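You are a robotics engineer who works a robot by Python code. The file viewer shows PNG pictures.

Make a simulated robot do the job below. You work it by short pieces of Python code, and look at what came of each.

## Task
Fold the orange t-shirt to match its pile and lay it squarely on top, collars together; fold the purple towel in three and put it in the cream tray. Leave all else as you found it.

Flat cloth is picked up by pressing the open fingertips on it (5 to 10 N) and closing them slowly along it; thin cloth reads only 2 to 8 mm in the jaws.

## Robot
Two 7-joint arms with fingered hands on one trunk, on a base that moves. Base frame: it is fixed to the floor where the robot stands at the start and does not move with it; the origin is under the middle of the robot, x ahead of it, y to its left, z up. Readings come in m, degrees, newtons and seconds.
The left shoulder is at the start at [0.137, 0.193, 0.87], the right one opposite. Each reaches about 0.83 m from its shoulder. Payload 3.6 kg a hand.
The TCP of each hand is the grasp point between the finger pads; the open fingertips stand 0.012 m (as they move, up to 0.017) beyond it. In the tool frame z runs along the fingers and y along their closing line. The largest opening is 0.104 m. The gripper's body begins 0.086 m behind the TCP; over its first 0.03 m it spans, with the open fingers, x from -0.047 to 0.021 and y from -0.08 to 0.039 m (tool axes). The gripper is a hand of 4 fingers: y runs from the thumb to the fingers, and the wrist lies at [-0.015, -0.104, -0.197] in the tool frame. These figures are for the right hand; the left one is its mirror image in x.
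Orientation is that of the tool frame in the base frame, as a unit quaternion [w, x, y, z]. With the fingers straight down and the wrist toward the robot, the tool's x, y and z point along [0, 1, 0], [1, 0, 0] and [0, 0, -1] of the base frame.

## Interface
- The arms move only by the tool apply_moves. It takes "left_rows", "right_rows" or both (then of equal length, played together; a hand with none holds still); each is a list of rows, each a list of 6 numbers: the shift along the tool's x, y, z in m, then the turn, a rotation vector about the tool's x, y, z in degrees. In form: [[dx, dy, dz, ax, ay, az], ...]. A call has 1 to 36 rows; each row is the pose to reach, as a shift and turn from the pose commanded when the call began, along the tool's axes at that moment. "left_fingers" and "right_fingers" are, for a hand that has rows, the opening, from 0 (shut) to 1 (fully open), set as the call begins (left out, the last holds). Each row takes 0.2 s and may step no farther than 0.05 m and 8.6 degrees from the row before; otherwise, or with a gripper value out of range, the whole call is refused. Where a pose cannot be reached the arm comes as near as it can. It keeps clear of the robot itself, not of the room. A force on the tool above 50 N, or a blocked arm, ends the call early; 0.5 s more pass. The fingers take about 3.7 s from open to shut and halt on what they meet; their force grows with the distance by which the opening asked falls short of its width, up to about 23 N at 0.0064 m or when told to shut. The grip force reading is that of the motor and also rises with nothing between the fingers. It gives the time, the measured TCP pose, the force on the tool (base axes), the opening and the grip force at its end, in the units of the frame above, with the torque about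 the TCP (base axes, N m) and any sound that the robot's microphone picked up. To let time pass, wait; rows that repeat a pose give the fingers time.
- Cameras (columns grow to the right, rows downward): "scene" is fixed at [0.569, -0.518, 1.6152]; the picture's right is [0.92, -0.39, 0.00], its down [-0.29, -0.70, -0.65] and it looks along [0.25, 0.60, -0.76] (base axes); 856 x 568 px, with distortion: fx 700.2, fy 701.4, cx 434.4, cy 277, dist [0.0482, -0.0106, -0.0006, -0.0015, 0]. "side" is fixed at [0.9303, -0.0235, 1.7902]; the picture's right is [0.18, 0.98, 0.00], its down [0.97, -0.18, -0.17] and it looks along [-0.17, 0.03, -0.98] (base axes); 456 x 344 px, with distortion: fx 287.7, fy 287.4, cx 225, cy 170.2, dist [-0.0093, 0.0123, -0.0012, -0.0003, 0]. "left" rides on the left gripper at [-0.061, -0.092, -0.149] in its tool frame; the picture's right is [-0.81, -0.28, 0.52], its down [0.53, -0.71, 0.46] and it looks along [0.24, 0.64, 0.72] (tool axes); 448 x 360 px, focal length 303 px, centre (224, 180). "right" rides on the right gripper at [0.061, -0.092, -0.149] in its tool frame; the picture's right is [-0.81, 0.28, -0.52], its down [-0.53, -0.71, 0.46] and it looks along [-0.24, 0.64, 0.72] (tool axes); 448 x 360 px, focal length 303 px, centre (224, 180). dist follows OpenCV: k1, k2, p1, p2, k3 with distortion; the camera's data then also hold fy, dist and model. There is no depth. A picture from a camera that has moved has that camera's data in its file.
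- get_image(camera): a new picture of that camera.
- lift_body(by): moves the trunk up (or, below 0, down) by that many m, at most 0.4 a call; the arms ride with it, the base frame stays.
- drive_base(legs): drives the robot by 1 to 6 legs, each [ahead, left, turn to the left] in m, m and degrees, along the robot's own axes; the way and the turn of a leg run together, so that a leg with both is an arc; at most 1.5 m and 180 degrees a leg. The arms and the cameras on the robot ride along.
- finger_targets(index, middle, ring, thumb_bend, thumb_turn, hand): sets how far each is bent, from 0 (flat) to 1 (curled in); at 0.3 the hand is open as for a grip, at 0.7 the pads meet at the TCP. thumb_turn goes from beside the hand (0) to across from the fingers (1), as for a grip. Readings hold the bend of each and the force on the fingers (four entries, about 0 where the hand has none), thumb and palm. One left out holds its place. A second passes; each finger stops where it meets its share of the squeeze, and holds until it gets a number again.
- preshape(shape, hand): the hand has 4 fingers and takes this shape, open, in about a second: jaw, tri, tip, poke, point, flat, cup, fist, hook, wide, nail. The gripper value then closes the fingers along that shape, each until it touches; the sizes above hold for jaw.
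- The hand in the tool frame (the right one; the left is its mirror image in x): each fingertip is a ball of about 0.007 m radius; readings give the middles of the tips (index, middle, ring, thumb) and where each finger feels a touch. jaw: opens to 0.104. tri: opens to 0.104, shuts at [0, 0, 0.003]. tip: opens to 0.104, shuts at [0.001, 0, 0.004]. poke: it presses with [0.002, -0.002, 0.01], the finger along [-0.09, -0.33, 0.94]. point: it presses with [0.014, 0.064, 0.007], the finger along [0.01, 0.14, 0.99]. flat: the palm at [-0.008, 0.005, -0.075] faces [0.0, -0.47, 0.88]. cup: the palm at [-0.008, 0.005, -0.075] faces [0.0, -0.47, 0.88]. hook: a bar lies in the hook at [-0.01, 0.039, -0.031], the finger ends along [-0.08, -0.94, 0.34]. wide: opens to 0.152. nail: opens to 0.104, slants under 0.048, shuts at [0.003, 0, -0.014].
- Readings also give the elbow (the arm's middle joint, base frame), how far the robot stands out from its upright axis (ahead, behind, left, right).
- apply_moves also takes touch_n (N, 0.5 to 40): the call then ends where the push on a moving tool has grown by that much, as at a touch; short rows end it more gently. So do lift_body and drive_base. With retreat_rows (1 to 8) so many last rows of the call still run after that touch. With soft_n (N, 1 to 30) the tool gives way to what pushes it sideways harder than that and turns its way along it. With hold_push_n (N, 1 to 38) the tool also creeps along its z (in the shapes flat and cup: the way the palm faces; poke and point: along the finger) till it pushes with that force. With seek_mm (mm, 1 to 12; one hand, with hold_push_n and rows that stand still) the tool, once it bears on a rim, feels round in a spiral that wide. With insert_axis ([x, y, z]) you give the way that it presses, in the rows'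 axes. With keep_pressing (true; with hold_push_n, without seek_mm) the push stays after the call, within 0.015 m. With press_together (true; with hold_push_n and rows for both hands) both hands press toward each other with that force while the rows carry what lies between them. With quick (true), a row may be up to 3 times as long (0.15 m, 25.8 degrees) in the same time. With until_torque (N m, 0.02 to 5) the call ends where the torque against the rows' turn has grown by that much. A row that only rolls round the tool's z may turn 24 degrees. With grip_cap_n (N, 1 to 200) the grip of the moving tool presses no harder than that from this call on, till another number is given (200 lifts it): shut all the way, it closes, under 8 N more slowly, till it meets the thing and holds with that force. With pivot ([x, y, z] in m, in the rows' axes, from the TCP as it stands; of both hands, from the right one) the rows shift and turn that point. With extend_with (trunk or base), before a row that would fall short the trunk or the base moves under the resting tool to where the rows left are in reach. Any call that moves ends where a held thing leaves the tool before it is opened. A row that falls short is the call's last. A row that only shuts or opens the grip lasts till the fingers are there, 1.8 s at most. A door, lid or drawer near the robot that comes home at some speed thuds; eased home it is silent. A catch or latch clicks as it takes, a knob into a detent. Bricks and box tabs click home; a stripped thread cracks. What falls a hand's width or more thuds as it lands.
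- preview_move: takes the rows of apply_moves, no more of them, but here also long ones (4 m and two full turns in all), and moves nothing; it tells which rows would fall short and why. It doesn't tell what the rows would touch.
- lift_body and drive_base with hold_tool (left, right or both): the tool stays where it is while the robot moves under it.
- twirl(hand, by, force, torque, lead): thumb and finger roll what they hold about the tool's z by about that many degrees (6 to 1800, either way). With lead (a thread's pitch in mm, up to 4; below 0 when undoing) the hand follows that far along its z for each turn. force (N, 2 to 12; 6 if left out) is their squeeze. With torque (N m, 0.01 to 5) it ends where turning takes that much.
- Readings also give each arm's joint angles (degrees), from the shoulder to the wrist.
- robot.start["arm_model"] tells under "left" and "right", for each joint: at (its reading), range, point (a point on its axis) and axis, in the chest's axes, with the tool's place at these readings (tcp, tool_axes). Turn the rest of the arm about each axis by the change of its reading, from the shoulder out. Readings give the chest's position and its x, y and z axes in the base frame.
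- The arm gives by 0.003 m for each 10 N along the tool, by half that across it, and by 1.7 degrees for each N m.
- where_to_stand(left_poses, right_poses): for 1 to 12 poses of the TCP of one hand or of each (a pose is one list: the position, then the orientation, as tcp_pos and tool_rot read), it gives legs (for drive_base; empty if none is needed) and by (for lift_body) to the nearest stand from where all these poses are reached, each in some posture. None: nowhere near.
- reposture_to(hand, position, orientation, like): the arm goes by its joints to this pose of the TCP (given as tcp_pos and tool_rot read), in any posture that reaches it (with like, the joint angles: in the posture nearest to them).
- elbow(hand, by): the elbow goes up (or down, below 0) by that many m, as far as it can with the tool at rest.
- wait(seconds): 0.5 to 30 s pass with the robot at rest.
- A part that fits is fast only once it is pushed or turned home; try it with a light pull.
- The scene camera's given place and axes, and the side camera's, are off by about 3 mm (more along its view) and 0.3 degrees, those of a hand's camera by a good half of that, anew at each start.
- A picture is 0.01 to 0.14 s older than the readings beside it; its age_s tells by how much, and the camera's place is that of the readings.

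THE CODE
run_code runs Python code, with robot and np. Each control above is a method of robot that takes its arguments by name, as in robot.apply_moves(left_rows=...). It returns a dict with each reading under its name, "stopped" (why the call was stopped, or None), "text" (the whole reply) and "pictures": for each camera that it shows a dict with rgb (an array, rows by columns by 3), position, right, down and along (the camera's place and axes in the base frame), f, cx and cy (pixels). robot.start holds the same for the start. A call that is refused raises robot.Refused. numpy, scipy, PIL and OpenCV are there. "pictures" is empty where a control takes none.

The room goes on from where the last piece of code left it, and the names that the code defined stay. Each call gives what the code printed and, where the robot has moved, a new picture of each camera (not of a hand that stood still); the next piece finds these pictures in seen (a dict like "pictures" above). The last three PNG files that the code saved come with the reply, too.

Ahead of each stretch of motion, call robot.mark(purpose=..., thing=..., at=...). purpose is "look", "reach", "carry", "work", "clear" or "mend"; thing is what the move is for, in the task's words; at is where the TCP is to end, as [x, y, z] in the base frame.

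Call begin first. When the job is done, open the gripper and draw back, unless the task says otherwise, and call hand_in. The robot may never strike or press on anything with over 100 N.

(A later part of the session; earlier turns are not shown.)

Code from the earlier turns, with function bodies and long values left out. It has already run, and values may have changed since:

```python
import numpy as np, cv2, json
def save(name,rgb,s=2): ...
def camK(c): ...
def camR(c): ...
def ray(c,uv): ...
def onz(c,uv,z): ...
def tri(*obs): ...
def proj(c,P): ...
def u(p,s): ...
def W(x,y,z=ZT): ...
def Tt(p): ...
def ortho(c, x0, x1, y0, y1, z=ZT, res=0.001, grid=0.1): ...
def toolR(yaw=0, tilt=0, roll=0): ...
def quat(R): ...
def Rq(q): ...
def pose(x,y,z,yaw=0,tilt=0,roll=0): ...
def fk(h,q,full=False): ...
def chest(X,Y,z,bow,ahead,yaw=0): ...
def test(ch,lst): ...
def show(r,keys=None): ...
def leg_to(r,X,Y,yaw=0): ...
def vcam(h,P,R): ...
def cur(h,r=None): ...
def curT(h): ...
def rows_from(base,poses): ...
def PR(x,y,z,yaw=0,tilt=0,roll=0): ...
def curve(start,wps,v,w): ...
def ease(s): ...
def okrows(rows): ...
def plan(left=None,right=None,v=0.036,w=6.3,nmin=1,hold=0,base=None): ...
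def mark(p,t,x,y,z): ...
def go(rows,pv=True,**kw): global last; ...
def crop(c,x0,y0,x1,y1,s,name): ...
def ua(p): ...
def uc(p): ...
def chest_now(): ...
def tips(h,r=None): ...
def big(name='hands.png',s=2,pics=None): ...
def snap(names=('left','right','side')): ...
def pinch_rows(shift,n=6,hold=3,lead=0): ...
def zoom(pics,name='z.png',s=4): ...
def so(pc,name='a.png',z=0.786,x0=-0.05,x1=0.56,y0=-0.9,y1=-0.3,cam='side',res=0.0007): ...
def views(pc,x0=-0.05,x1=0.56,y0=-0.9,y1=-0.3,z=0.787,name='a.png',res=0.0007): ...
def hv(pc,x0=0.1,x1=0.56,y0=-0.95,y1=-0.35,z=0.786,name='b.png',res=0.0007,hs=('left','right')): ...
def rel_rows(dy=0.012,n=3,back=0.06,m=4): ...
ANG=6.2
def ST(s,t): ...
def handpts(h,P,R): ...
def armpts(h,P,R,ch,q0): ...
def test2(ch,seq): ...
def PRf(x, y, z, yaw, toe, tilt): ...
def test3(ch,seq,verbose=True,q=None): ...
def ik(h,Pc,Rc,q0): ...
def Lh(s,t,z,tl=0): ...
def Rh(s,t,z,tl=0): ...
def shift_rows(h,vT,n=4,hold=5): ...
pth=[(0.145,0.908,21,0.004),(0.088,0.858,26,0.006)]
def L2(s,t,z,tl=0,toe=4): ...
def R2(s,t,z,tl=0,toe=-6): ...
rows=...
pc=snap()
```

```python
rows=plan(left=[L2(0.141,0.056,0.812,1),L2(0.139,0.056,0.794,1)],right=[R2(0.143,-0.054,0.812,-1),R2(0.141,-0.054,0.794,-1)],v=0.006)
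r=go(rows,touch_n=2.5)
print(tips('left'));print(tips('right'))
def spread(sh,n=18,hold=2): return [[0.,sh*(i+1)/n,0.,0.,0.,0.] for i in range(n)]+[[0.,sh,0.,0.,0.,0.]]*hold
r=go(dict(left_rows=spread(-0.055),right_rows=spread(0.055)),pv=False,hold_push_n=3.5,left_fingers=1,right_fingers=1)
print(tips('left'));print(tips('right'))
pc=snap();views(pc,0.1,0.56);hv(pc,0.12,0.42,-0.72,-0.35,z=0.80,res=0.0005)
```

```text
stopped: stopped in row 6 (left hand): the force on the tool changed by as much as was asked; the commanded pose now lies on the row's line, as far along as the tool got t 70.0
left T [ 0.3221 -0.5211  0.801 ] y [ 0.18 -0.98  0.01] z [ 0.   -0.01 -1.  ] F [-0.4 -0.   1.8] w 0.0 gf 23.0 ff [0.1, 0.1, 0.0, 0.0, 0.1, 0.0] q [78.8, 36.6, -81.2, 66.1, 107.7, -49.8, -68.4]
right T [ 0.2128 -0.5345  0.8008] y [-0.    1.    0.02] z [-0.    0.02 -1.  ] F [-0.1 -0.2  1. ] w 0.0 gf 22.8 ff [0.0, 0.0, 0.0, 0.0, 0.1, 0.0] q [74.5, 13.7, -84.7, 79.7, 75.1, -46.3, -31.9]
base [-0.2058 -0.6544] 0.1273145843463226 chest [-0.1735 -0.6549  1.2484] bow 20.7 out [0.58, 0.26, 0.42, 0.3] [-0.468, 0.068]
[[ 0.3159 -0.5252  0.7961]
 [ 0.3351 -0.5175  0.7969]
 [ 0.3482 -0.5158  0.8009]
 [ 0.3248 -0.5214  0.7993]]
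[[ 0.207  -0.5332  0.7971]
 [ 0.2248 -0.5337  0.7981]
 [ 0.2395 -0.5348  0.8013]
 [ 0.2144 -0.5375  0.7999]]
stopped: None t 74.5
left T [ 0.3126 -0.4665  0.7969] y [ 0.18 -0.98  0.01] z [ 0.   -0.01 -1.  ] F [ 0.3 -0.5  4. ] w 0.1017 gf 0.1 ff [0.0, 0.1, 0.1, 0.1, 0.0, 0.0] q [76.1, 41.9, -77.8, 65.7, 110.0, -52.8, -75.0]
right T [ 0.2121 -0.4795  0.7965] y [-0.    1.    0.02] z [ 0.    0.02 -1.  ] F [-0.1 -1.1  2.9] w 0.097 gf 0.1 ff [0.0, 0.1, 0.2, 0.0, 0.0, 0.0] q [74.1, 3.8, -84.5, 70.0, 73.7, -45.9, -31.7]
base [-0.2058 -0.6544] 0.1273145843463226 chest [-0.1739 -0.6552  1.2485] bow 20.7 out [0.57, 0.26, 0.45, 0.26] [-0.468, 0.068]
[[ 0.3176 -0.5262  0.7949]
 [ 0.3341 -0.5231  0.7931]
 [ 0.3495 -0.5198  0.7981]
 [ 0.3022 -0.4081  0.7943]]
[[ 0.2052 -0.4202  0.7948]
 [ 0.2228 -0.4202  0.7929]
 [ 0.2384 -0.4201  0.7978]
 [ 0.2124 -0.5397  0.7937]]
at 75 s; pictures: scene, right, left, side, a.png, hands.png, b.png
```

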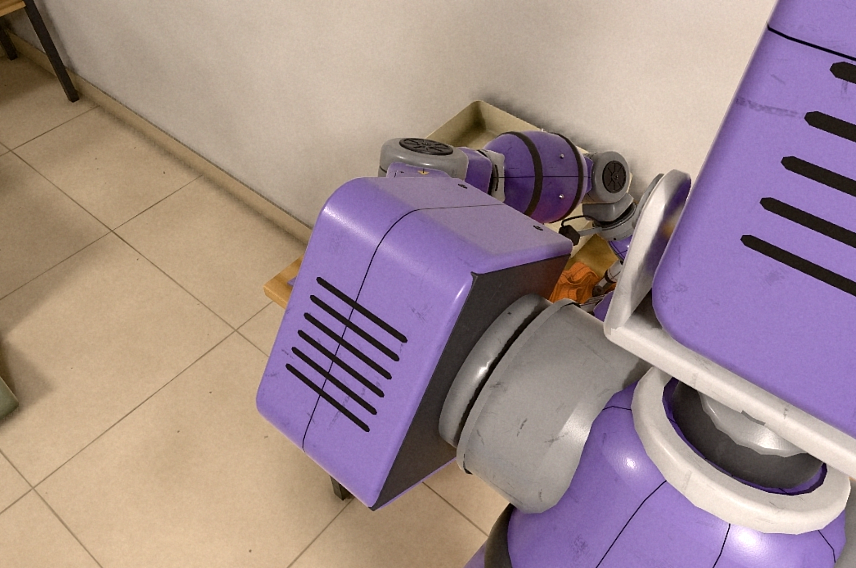

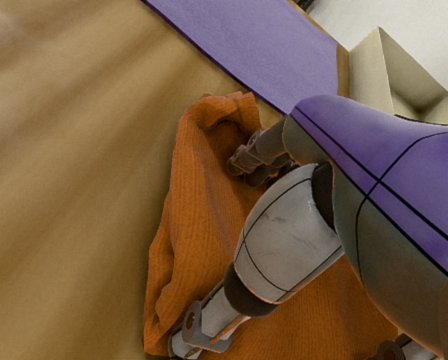

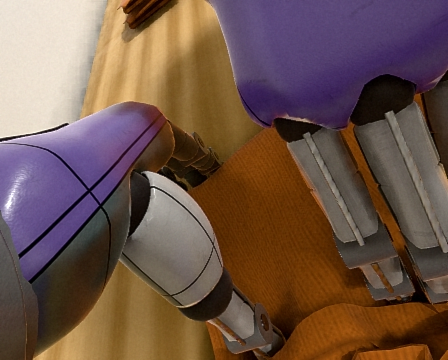

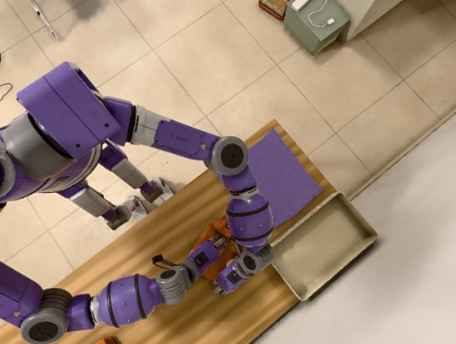

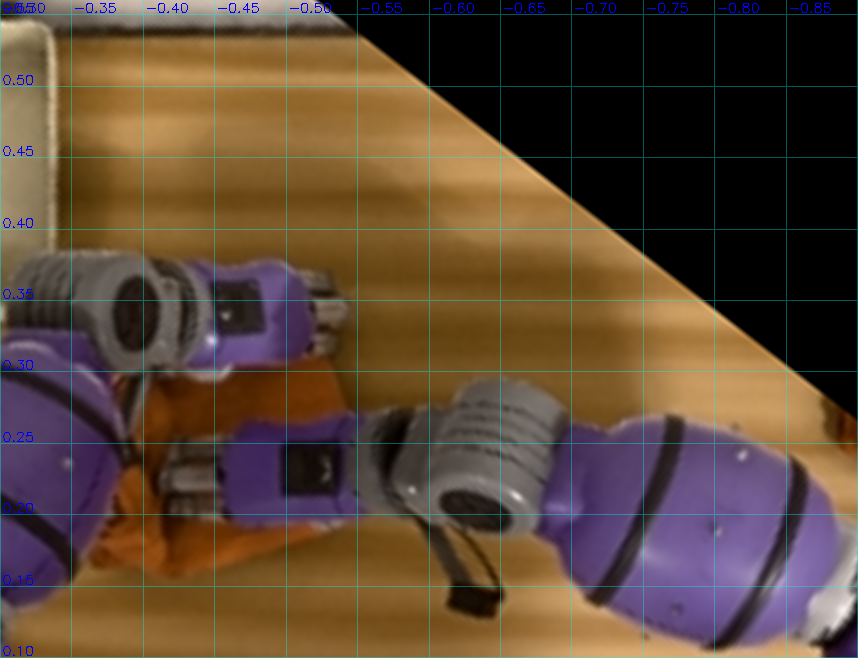

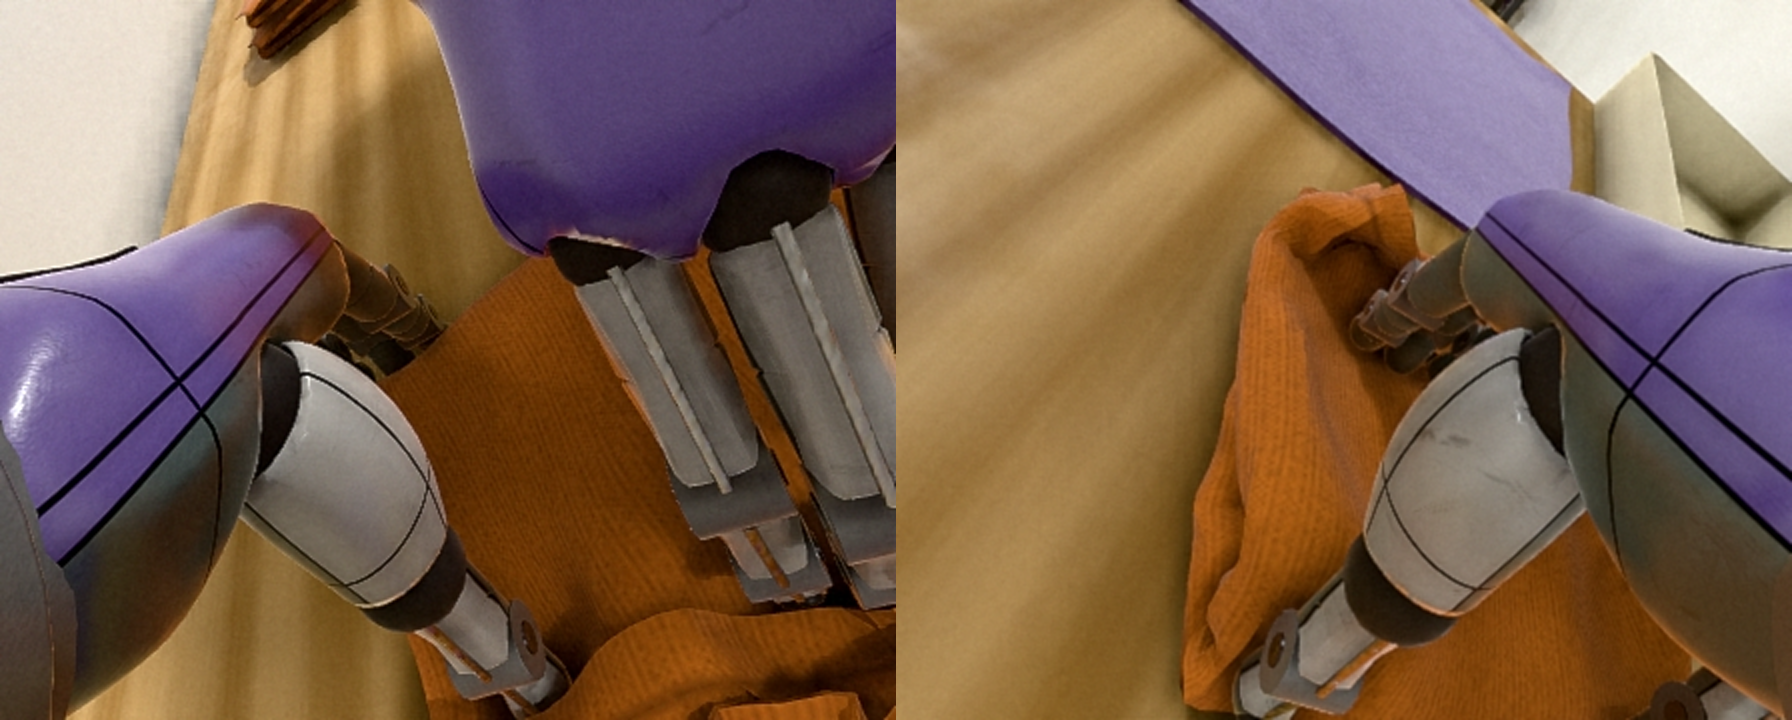

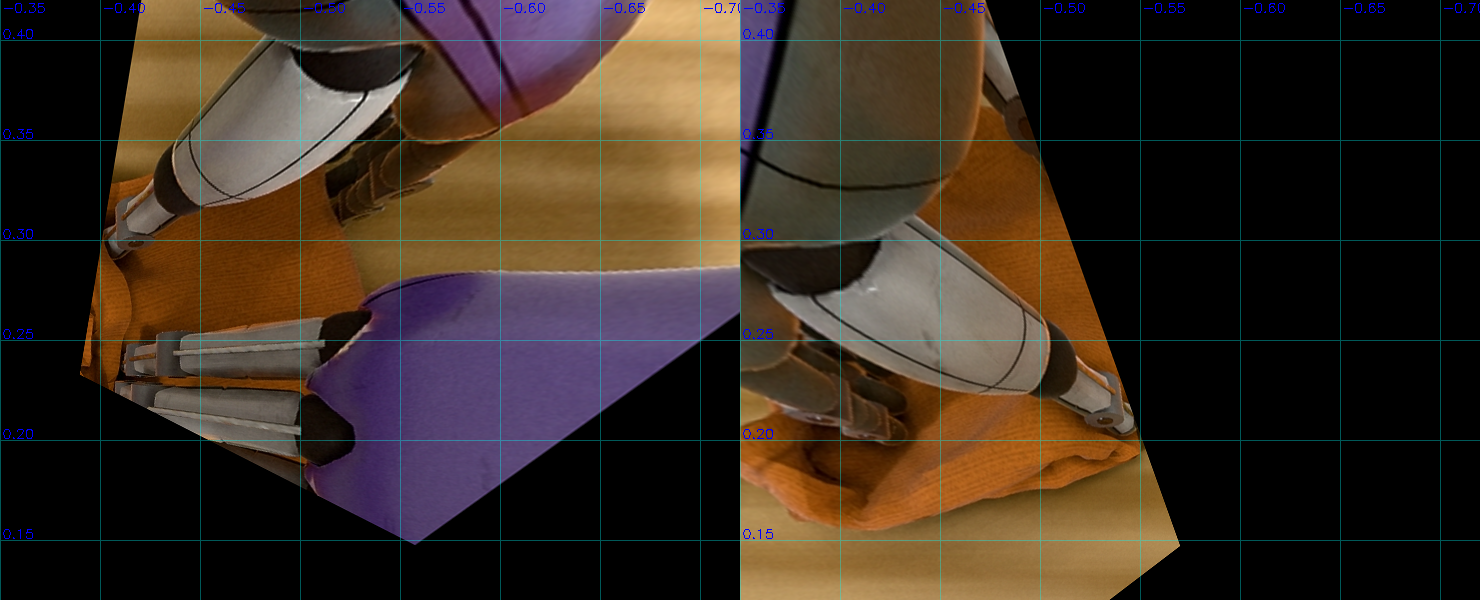

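```python
mark('clear','orange t-shirt',0.2,-0.66,0.92)
rows=plan(left=[L2(0.092,0.056,0.85,1),PR(0.37,-0.56,0.93,-60,0)],right=[R2(0.096,-0.054,0.85,-1),PR(0.19,-0.68,0.93,60,0)],v=0.028,w=5)
r=go(rows)
pc=snap(('left','right','side','scene'));views(pc,0.05,0.5,-0.7,-0.2,res=0.0005);hv(pc,0.12,0.42,-0.62,-0.25,z=0.80,res=0.0005)
```

```text
stopped: None t 77.5
left T [ 0.3694 -0.5591  0.9289] y [ 0.5  -0.87  0.01] z [-0.   -0.01 -1.  ] F [-0.1  0.4 -0.4] w 0.1014 gf 0.1 ff [0.0, 0.0, 0.1, 0.1, 0.0, 0.0] q [92.1, 37.8, -81.8, 79.1, 92.0, -49.3, -25.6]
right T [ 0.1899 -0.6795  0.9289] y [0.5  0.87 0.  ] z [ 0.  0. -1.] F [-0.4  0.2 -0.1] w 0.0973 gf 0.1 ff [0.1, 0.0, 0.0, 0.0, 0.1, 0.0] q [77.0, 45.3, -75.2, 123.9, 55.0, -58.6, 17.1]
base [-0.2058 -0.6544] 0.1273145843463226 chest [-0.1738 -0.6549  1.2493] bow 20.6 out [0.64, 0.26, 0.43, 0.46] [-0.468, 0.068]
at 78 s; pictures: scene, right, left, side, a.png, hands.png, b.png
```

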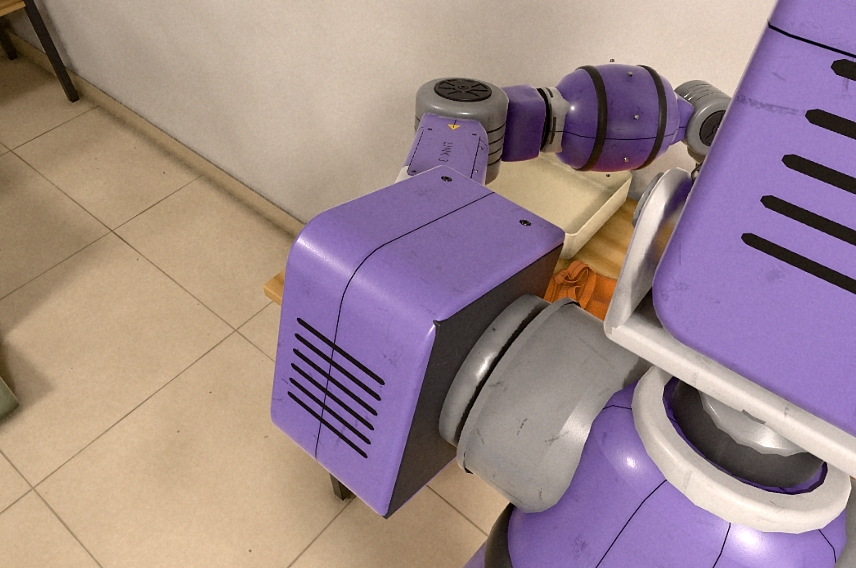

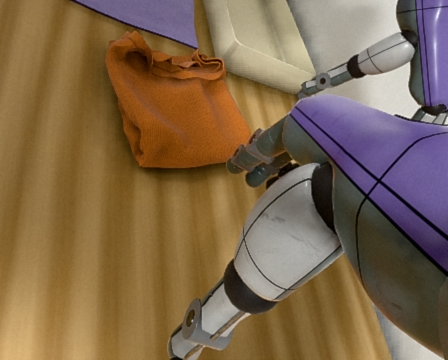

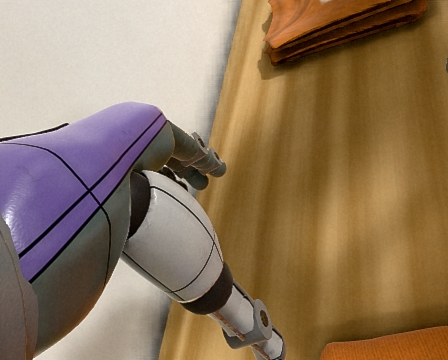

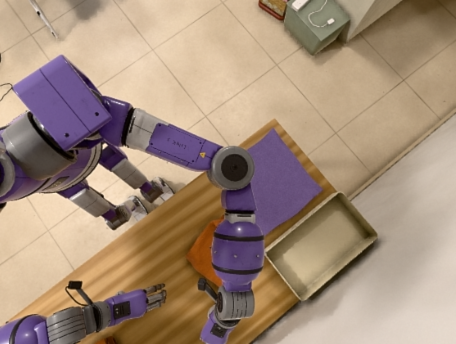

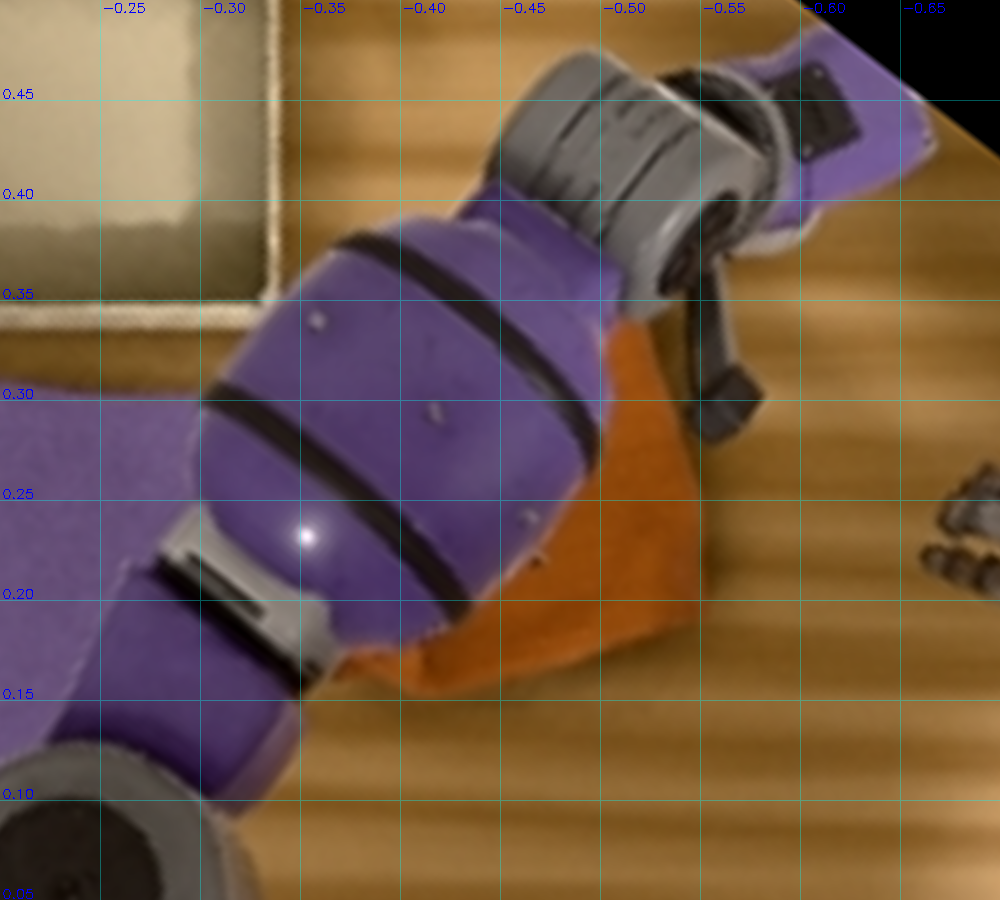

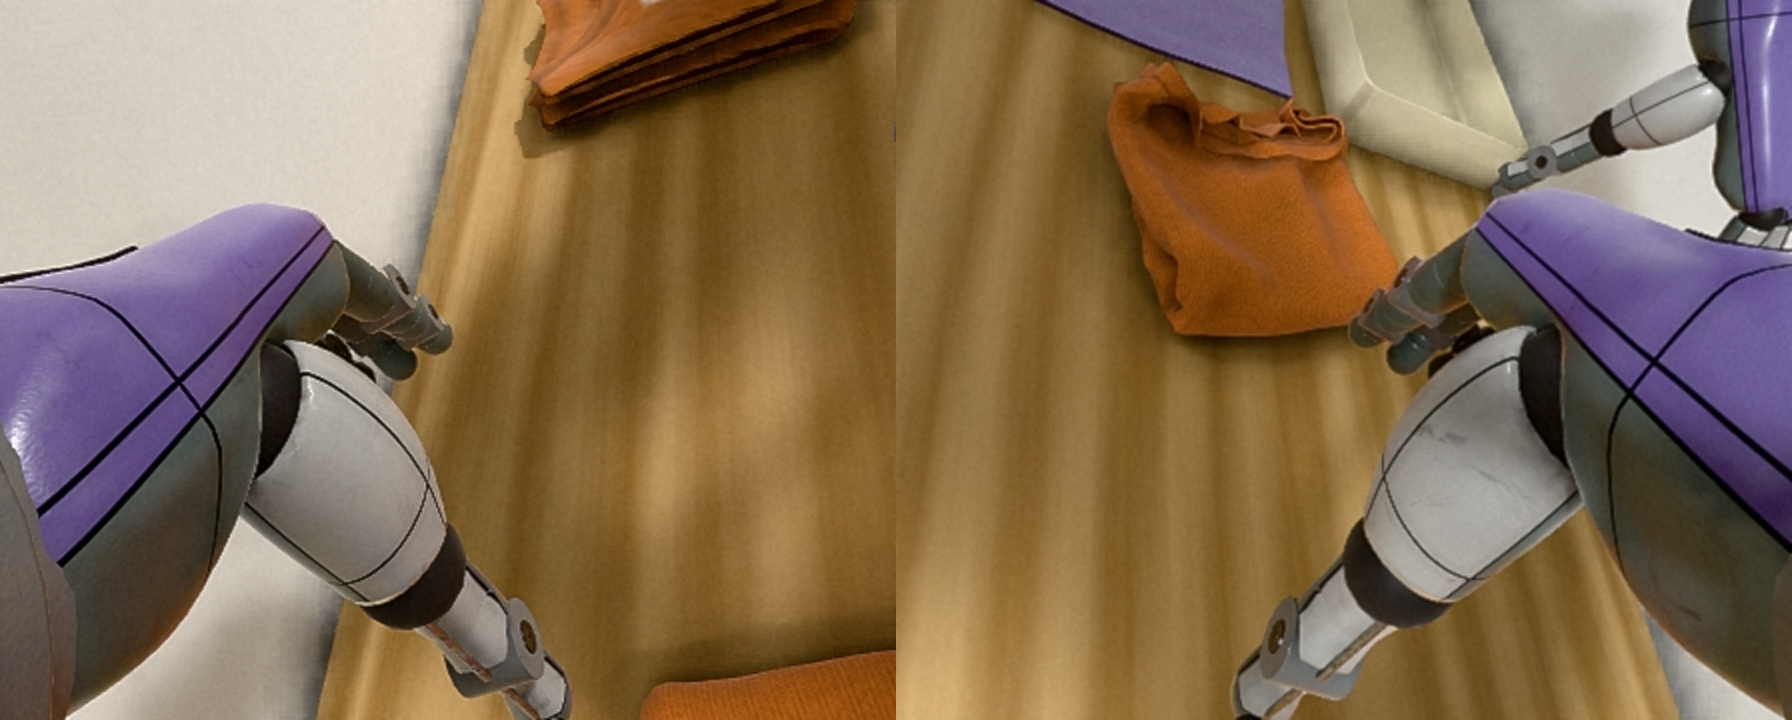

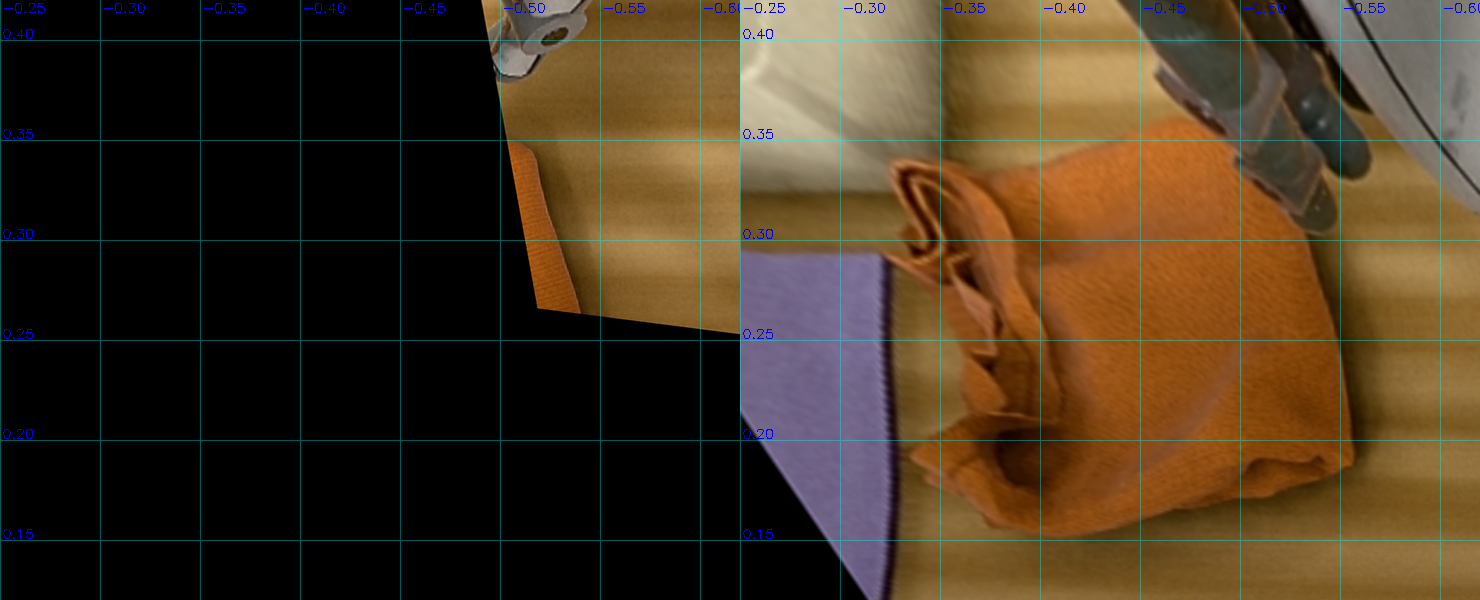

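```python
crop(pc['right'],90,15,270,185,7,'c.png');crop(pc['scene'],535,235,635,335,9,'d.png')
P3=pc
```

```text
at 78 s; pictures: c.png, d.png
```

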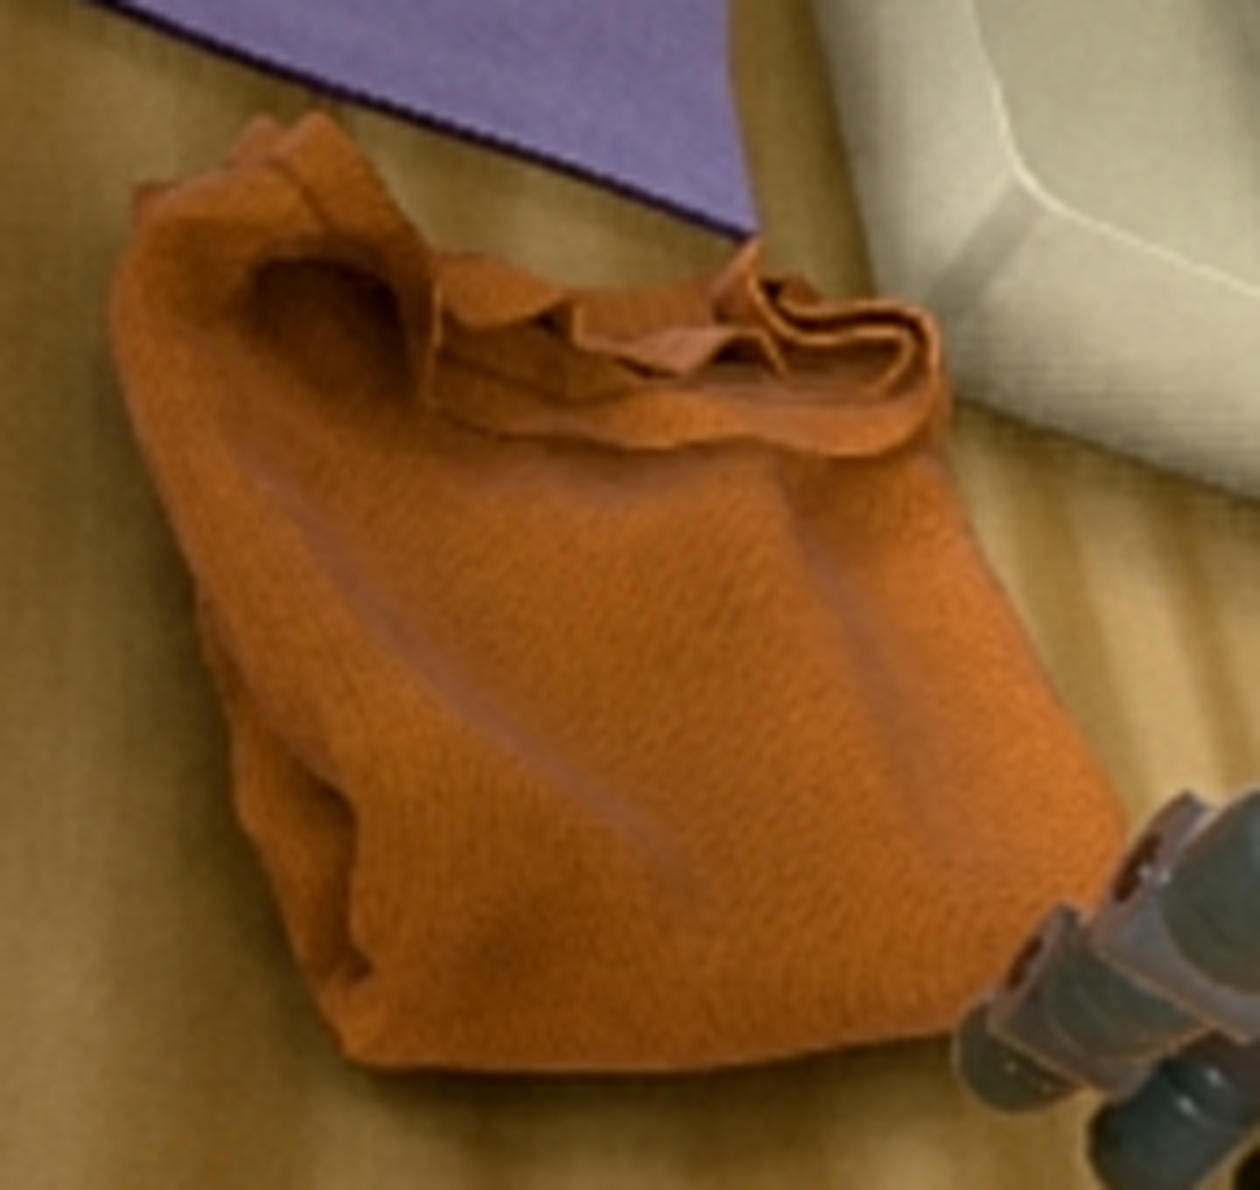

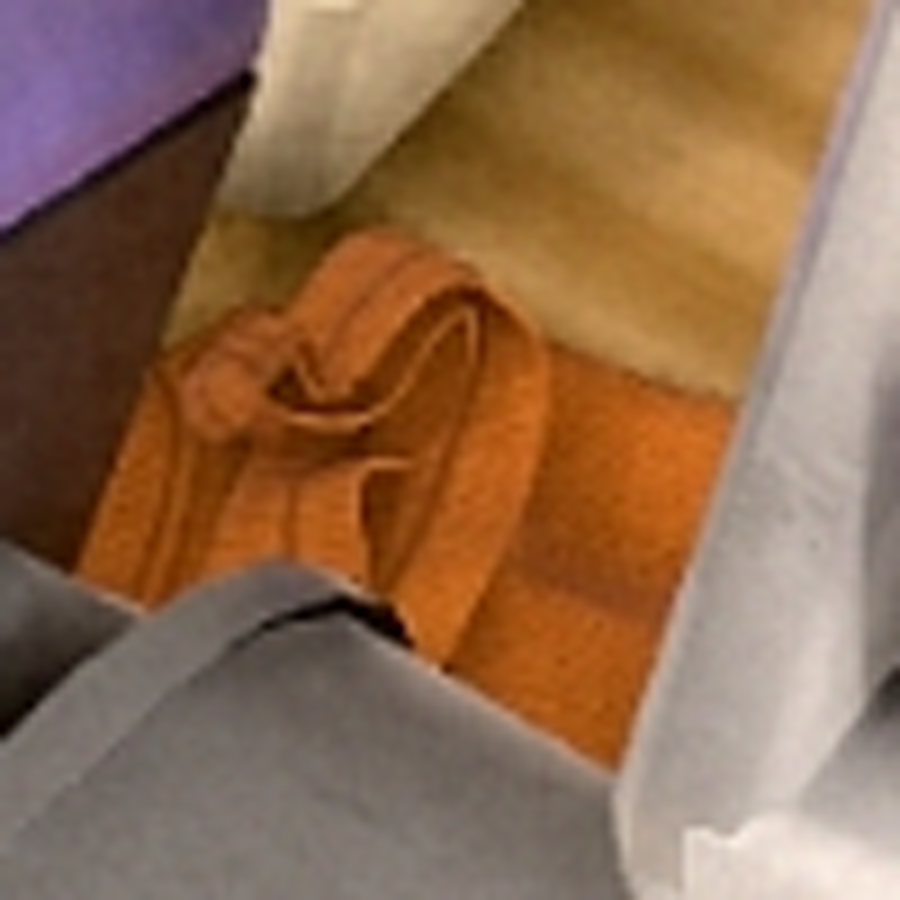

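```python
def ur(p): return (u(p,7)[0]+90,u(p,7)[1]+15)
def us(p): return (u(p,9)[0]+535,u(p,9)[1]+235)
for n,a,b in [('cuff far corner',(935,330),(475,290)),('cuff inner',(915,335),(468,312)),('front hem',(840,455),(545,400)),('flap end',(770,285),(300,350))]:
    p,e=tri((P3['right'],ur(a)),(P3['scene'],us(b)));print(n,Tt(p),e)
print('collar far',Tt(onz(P3['scene'],us((152,372)),0.786)),Tt(onz(P3['right'],ur((755,240)),0.786)))
print('far side edge',Tt(onz(P3['scene'],us((560,338)),0.795)),Tt(onz(P3['scene'],us((735,400)),0.795)))
for n,a,z in [('near corner fold',(350,1055),0.79),('fold mid',(680,1072),0.79),('near side',(240,810),0.787),('near top',(112,300),0.81),('near cuff top',(320,115),0.83),('near collar?',(140,190),0.787),('cuff base near',(330,400),0.80),('cuff base far',(860,470),0.80),('hem edge mid',(640,450),0.825)]:
    print(n,Tt(onz(P3['right'],ur(a),z)))
```

```text
cuff far corner [ 0.3111 -0.3771  0.8323] [0.0002, 0.0002]
cuff inner [ 0.3073 -0.3782  0.8304] [0.0005, 0.0005]
front hem [ 0.304  -0.3946  0.8133] [0.0078, 0.0078]
flap end [ 0.2864 -0.3587  0.8189] [0.005, 0.005]
collar far [ 0.2993 -0.3283  0.786 ] [ 0.3024 -0.3026  0.786 ]
far side edge [ 0.3435 -0.3813  0.795 ] [ 0.3505 -0.4115  0.795 ]
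near corner fold [ 0.1916 -0.5493  0.79  ]
fold mid [ 0.2507 -0.5436  0.79  ]
near side [ 0.1761 -0.5026  0.787 ]
near top [ 0.15   -0.4183  0.81  ]
near cuff top [ 0.1809 -0.3785  0.83  ]
near collar? [ 0.1601 -0.3593  0.787 ]
cuff base near [ 0.1906 -0.4152  0.8   ]
cuff base far [ 0.309  -0.3878  0.8   ]
hem edge mid [ 0.2397 -0.4324  0.825 ]
at 78 s; pictures: none, as the robot has not moved
```

```python
mark('mend','orange t-shirt',0.258,-0.496,0.80)
r=robot.preshape(shape='flat',hand='left');last=r;show(r);print(r['left_fingertips'],r['left_bend'])
PA=14.;F=np.array([0.268,-0.535])
def pf(F,PA):
    a=np.radians(PA);return np.array([-np.sin(a),np.cos(a)]),np.array([np.cos(a),np.sin(a)])
def SG(sig,t,F_=None,PA_=None):
    F_=F if F_ is None else F_;PA_=PA if PA_ is None else PA_
    uu,a_=pf(F_,PA_);return tuple(float(v) for v in F_+sig*uu+t*a_)
FT=np.mean(np.array(r['left_fingertips'])[:3],0);print(FT)
def Lflat(x,y,zb,yaw,tilt):
    R=toolR(yaw,tilt);return W(x,y,zb+0.007)-R@FT,R
def tipsAt(h,PRx): return np.array([Tt(PRx[0]+PRx[1]@np.array(t)) for t in last[h+'_fingertips']])
for tl in (-30,-10): print(tipsAt('left',Lflat(*SG(0.095,0.048),0.80,PA-90,tl)))
print(test3(chest_now(),[(Lflat(*SG(0.095,0.048),0.803,PA-90,-30),PR(*SG(0.04,0),0.797,PA,1)),(Lflat(*SG(0.095,0.048),0.795,PA-90,-10),PR(*SG(-0.075,0),0.797,PA,1)),(Lflat(*SG(-0.02,-0.045),0.803,PA-90,-30),PR(*SG(-0.075,0),0.797,PA,1))]))
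```

```text
stopped: None t 78.9
left T [ 0.3694 -0.5592  0.9289] y [ 0.5  -0.87  0.01] z [-0.   -0.01 -1.  ] F [-0.1  0.5 -0.1] w 0.0 gf 0.1 ff [0.0, 0.0, 0.0, 0.0, 0.0, 0.0] q [92.0, 37.8, -81.7, 79.2, 92.0, -49.3, -25.7]
right T [ 0.1903 -0.6791  0.9289] y [0.5  0.87 0.  ] z [ 0.  0. -1.] F [-0.1  0.3 -0.2] w 0.0973 gf 0.0 ff [0.0, 0.0, 0.1, 0.0, 0.0, 0.0] q [77.1, 45.1, -75.2, 123.8, 55.0, -58.8, 17.1]
base [-0.2058 -0.6544] 0.1273145843463226 chest [-0.1738 -0.6548  1.2493] bow 20.6 out [0.66, 0.26, 0.43, 0.46] [-0.468, 0.068]
[[-0.0103, 0.0907, -0.0193], [0.0106, 0.1004, -0.0151], [0.0324, 0.0952, -0.0217], [-0.0464, 0.052, -0.0443]] [0.03, 0.04, 0.02, 0.33, 0.19]
[ 0.0109  0.0954 -0.0187]
[[ 0.2701 -0.4327  0.8099]
 [ 0.2919 -0.4337  0.8014]
 [ 0.3128 -0.4273  0.8097]
 [ 0.23   -0.421   0.8509]]
[[ 0.2699 -0.4319  0.8084]
 [ 0.2923 -0.4354  0.8026]
 [ 0.3125 -0.4263  0.81  ]
 [ 0.2267 -0.4079  0.8398]]
L [ 82.  54. -81.  86.  79. -70. -45.] 0.000 45 R [ 65.  -1. -81.  77.   9. -71.  68.] 0.000 22 clear 0.044 (2, 2)
L [ 62.  56. -59.  76.  94. -62. -70.] 0.000 53 R [ 63.  16. -75.  90.  12. -68.  61.] 0.000 39 clear 0.177 (1, 1)
L [ 78.  47. -81. 106.  67. -75. -17.] 0.000 38 R [ 62.  16. -73.  90.  12. -68.  60.] 0.000 39 clear 0.009 (2, 7)
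[ 0.    21.515  0.009]
at 79 s; pictures: scene, left, side
```

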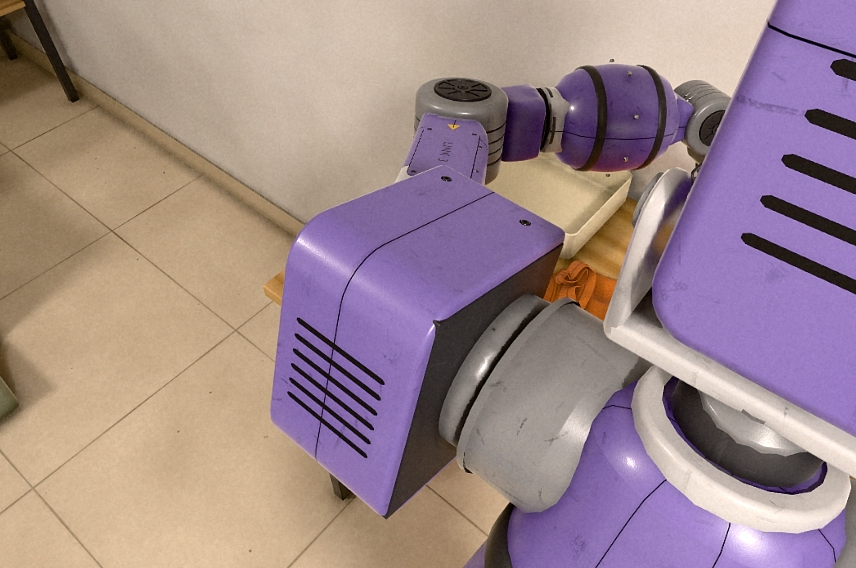

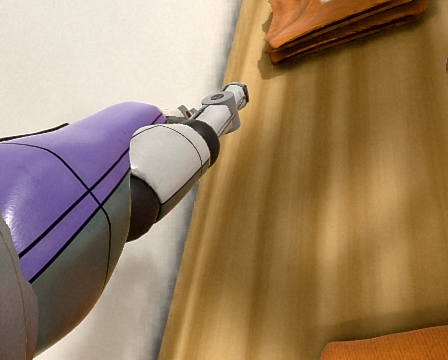

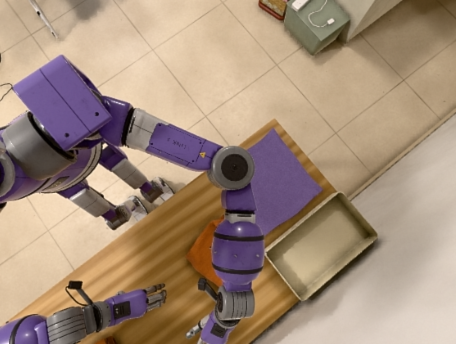

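```python
FT=np.array([0.0106,0.1004,-0.0151])
rows=plan(left=[Lflat(*SG(0.095,0.055),0.86,PA-90,-28)],right=[PR(0.23,-0.60,0.87,22,1)],v=0.034,w=6)
r=go(rows,right_fingers=0.85)
rows=plan(left=[Lflat(*SG(0.093,0.05),0.825,PA-90,-30)],right=[PR(*SG(0.025,0),0.835,PA,1),PR(*SG(0.038,0),0.815,PA,1)],v=0.025,w=5)
r=go(rows)
print(tips('left'));print(tips('right'))
pc=snap();views(pc,0.05,0.5,-0.7,-0.2,res=0.0005)
```

```text
stopped: None t 83.1
left T [ 0.2645 -0.3394  0.9011] y [ 0.22 -0.86 -0.47] z [-0.11  0.45 -0.88] F [-0.4  0.5 -0.2] w 0.0961 gf 0.1 ff [0.0, 0.0, 0.0, 0.0, 0.0, 0.0] q [95.7, 58.5, -90.1, 90.0, 88.5, -70.5, -45.6]
right T [ 0.2304 -0.6009  0.8704] y [0.93 0.38 0.01] z [ 0.02 -0.   -1.  ] F [ 0.1 -0.2 -0.3] w 0.0887 gf 0.0 ff [0.0, 0.1, 0.0, 0.1, 0.0, 0.1] q [66.9, 21.2, -75.9, 110.5, 18.0, -79.6, 58.9]
base [-0.2058 -0.6544] 0.1273145843463226 chest [-0.1734 -0.6547  1.2483] bow 20.7 out [0.54, 0.26, 0.51, 0.34] [-0.468, 0.068]
stopped: None t 84.8
left T [ 0.2603 -0.3431  0.8694] y [ 0.21 -0.84 -0.51] z [-0.12  0.49 -0.86] F [-0.1  0.4  0. ] w 0.0961 gf 0.1 ff [0.0, 0.0, 0.1, 0.1, 0.1, 0.0] q [92.8, 56.1, -91.6, 88.5, 84.9, -68.4, -43.5]
right T [ 0.2588 -0.4973  0.8145] y [0.97 0.24 0.02] z [ 0.02  0.01 -1.  ] F [-0.  -0.4  0.2] w 0.0887 gf 0.0 ff [0.0, 0.1, 0.1, 0.0, 0.0, 0.0] q [65.1, -0.9, -78.5, 80.3, 8.9, -74.2, 66.4]
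base [-0.2058 -0.6544] 0.1273145843463226 chest [-0.1735 -0.6548  1.2485] bow 20.7 out [0.54, 0.26, 0.5, 0.26] [-0.468, 0.068]
[[ 0.273  -0.4384  0.8429]
 [ 0.2959 -0.4382  0.8319]
 [ 0.3156 -0.4276  0.8412]
 [ 0.2391 -0.4233  0.8808]]
[[ 0.3078 -0.4779  0.8115]
 [ 0.3124 -0.4956  0.8111]
 [ 0.316  -0.512   0.8143]
 [ 0.208  -0.5101  0.8097]]
at 85 s; pictures: scene, right, left, side, a.png, hands.png
```

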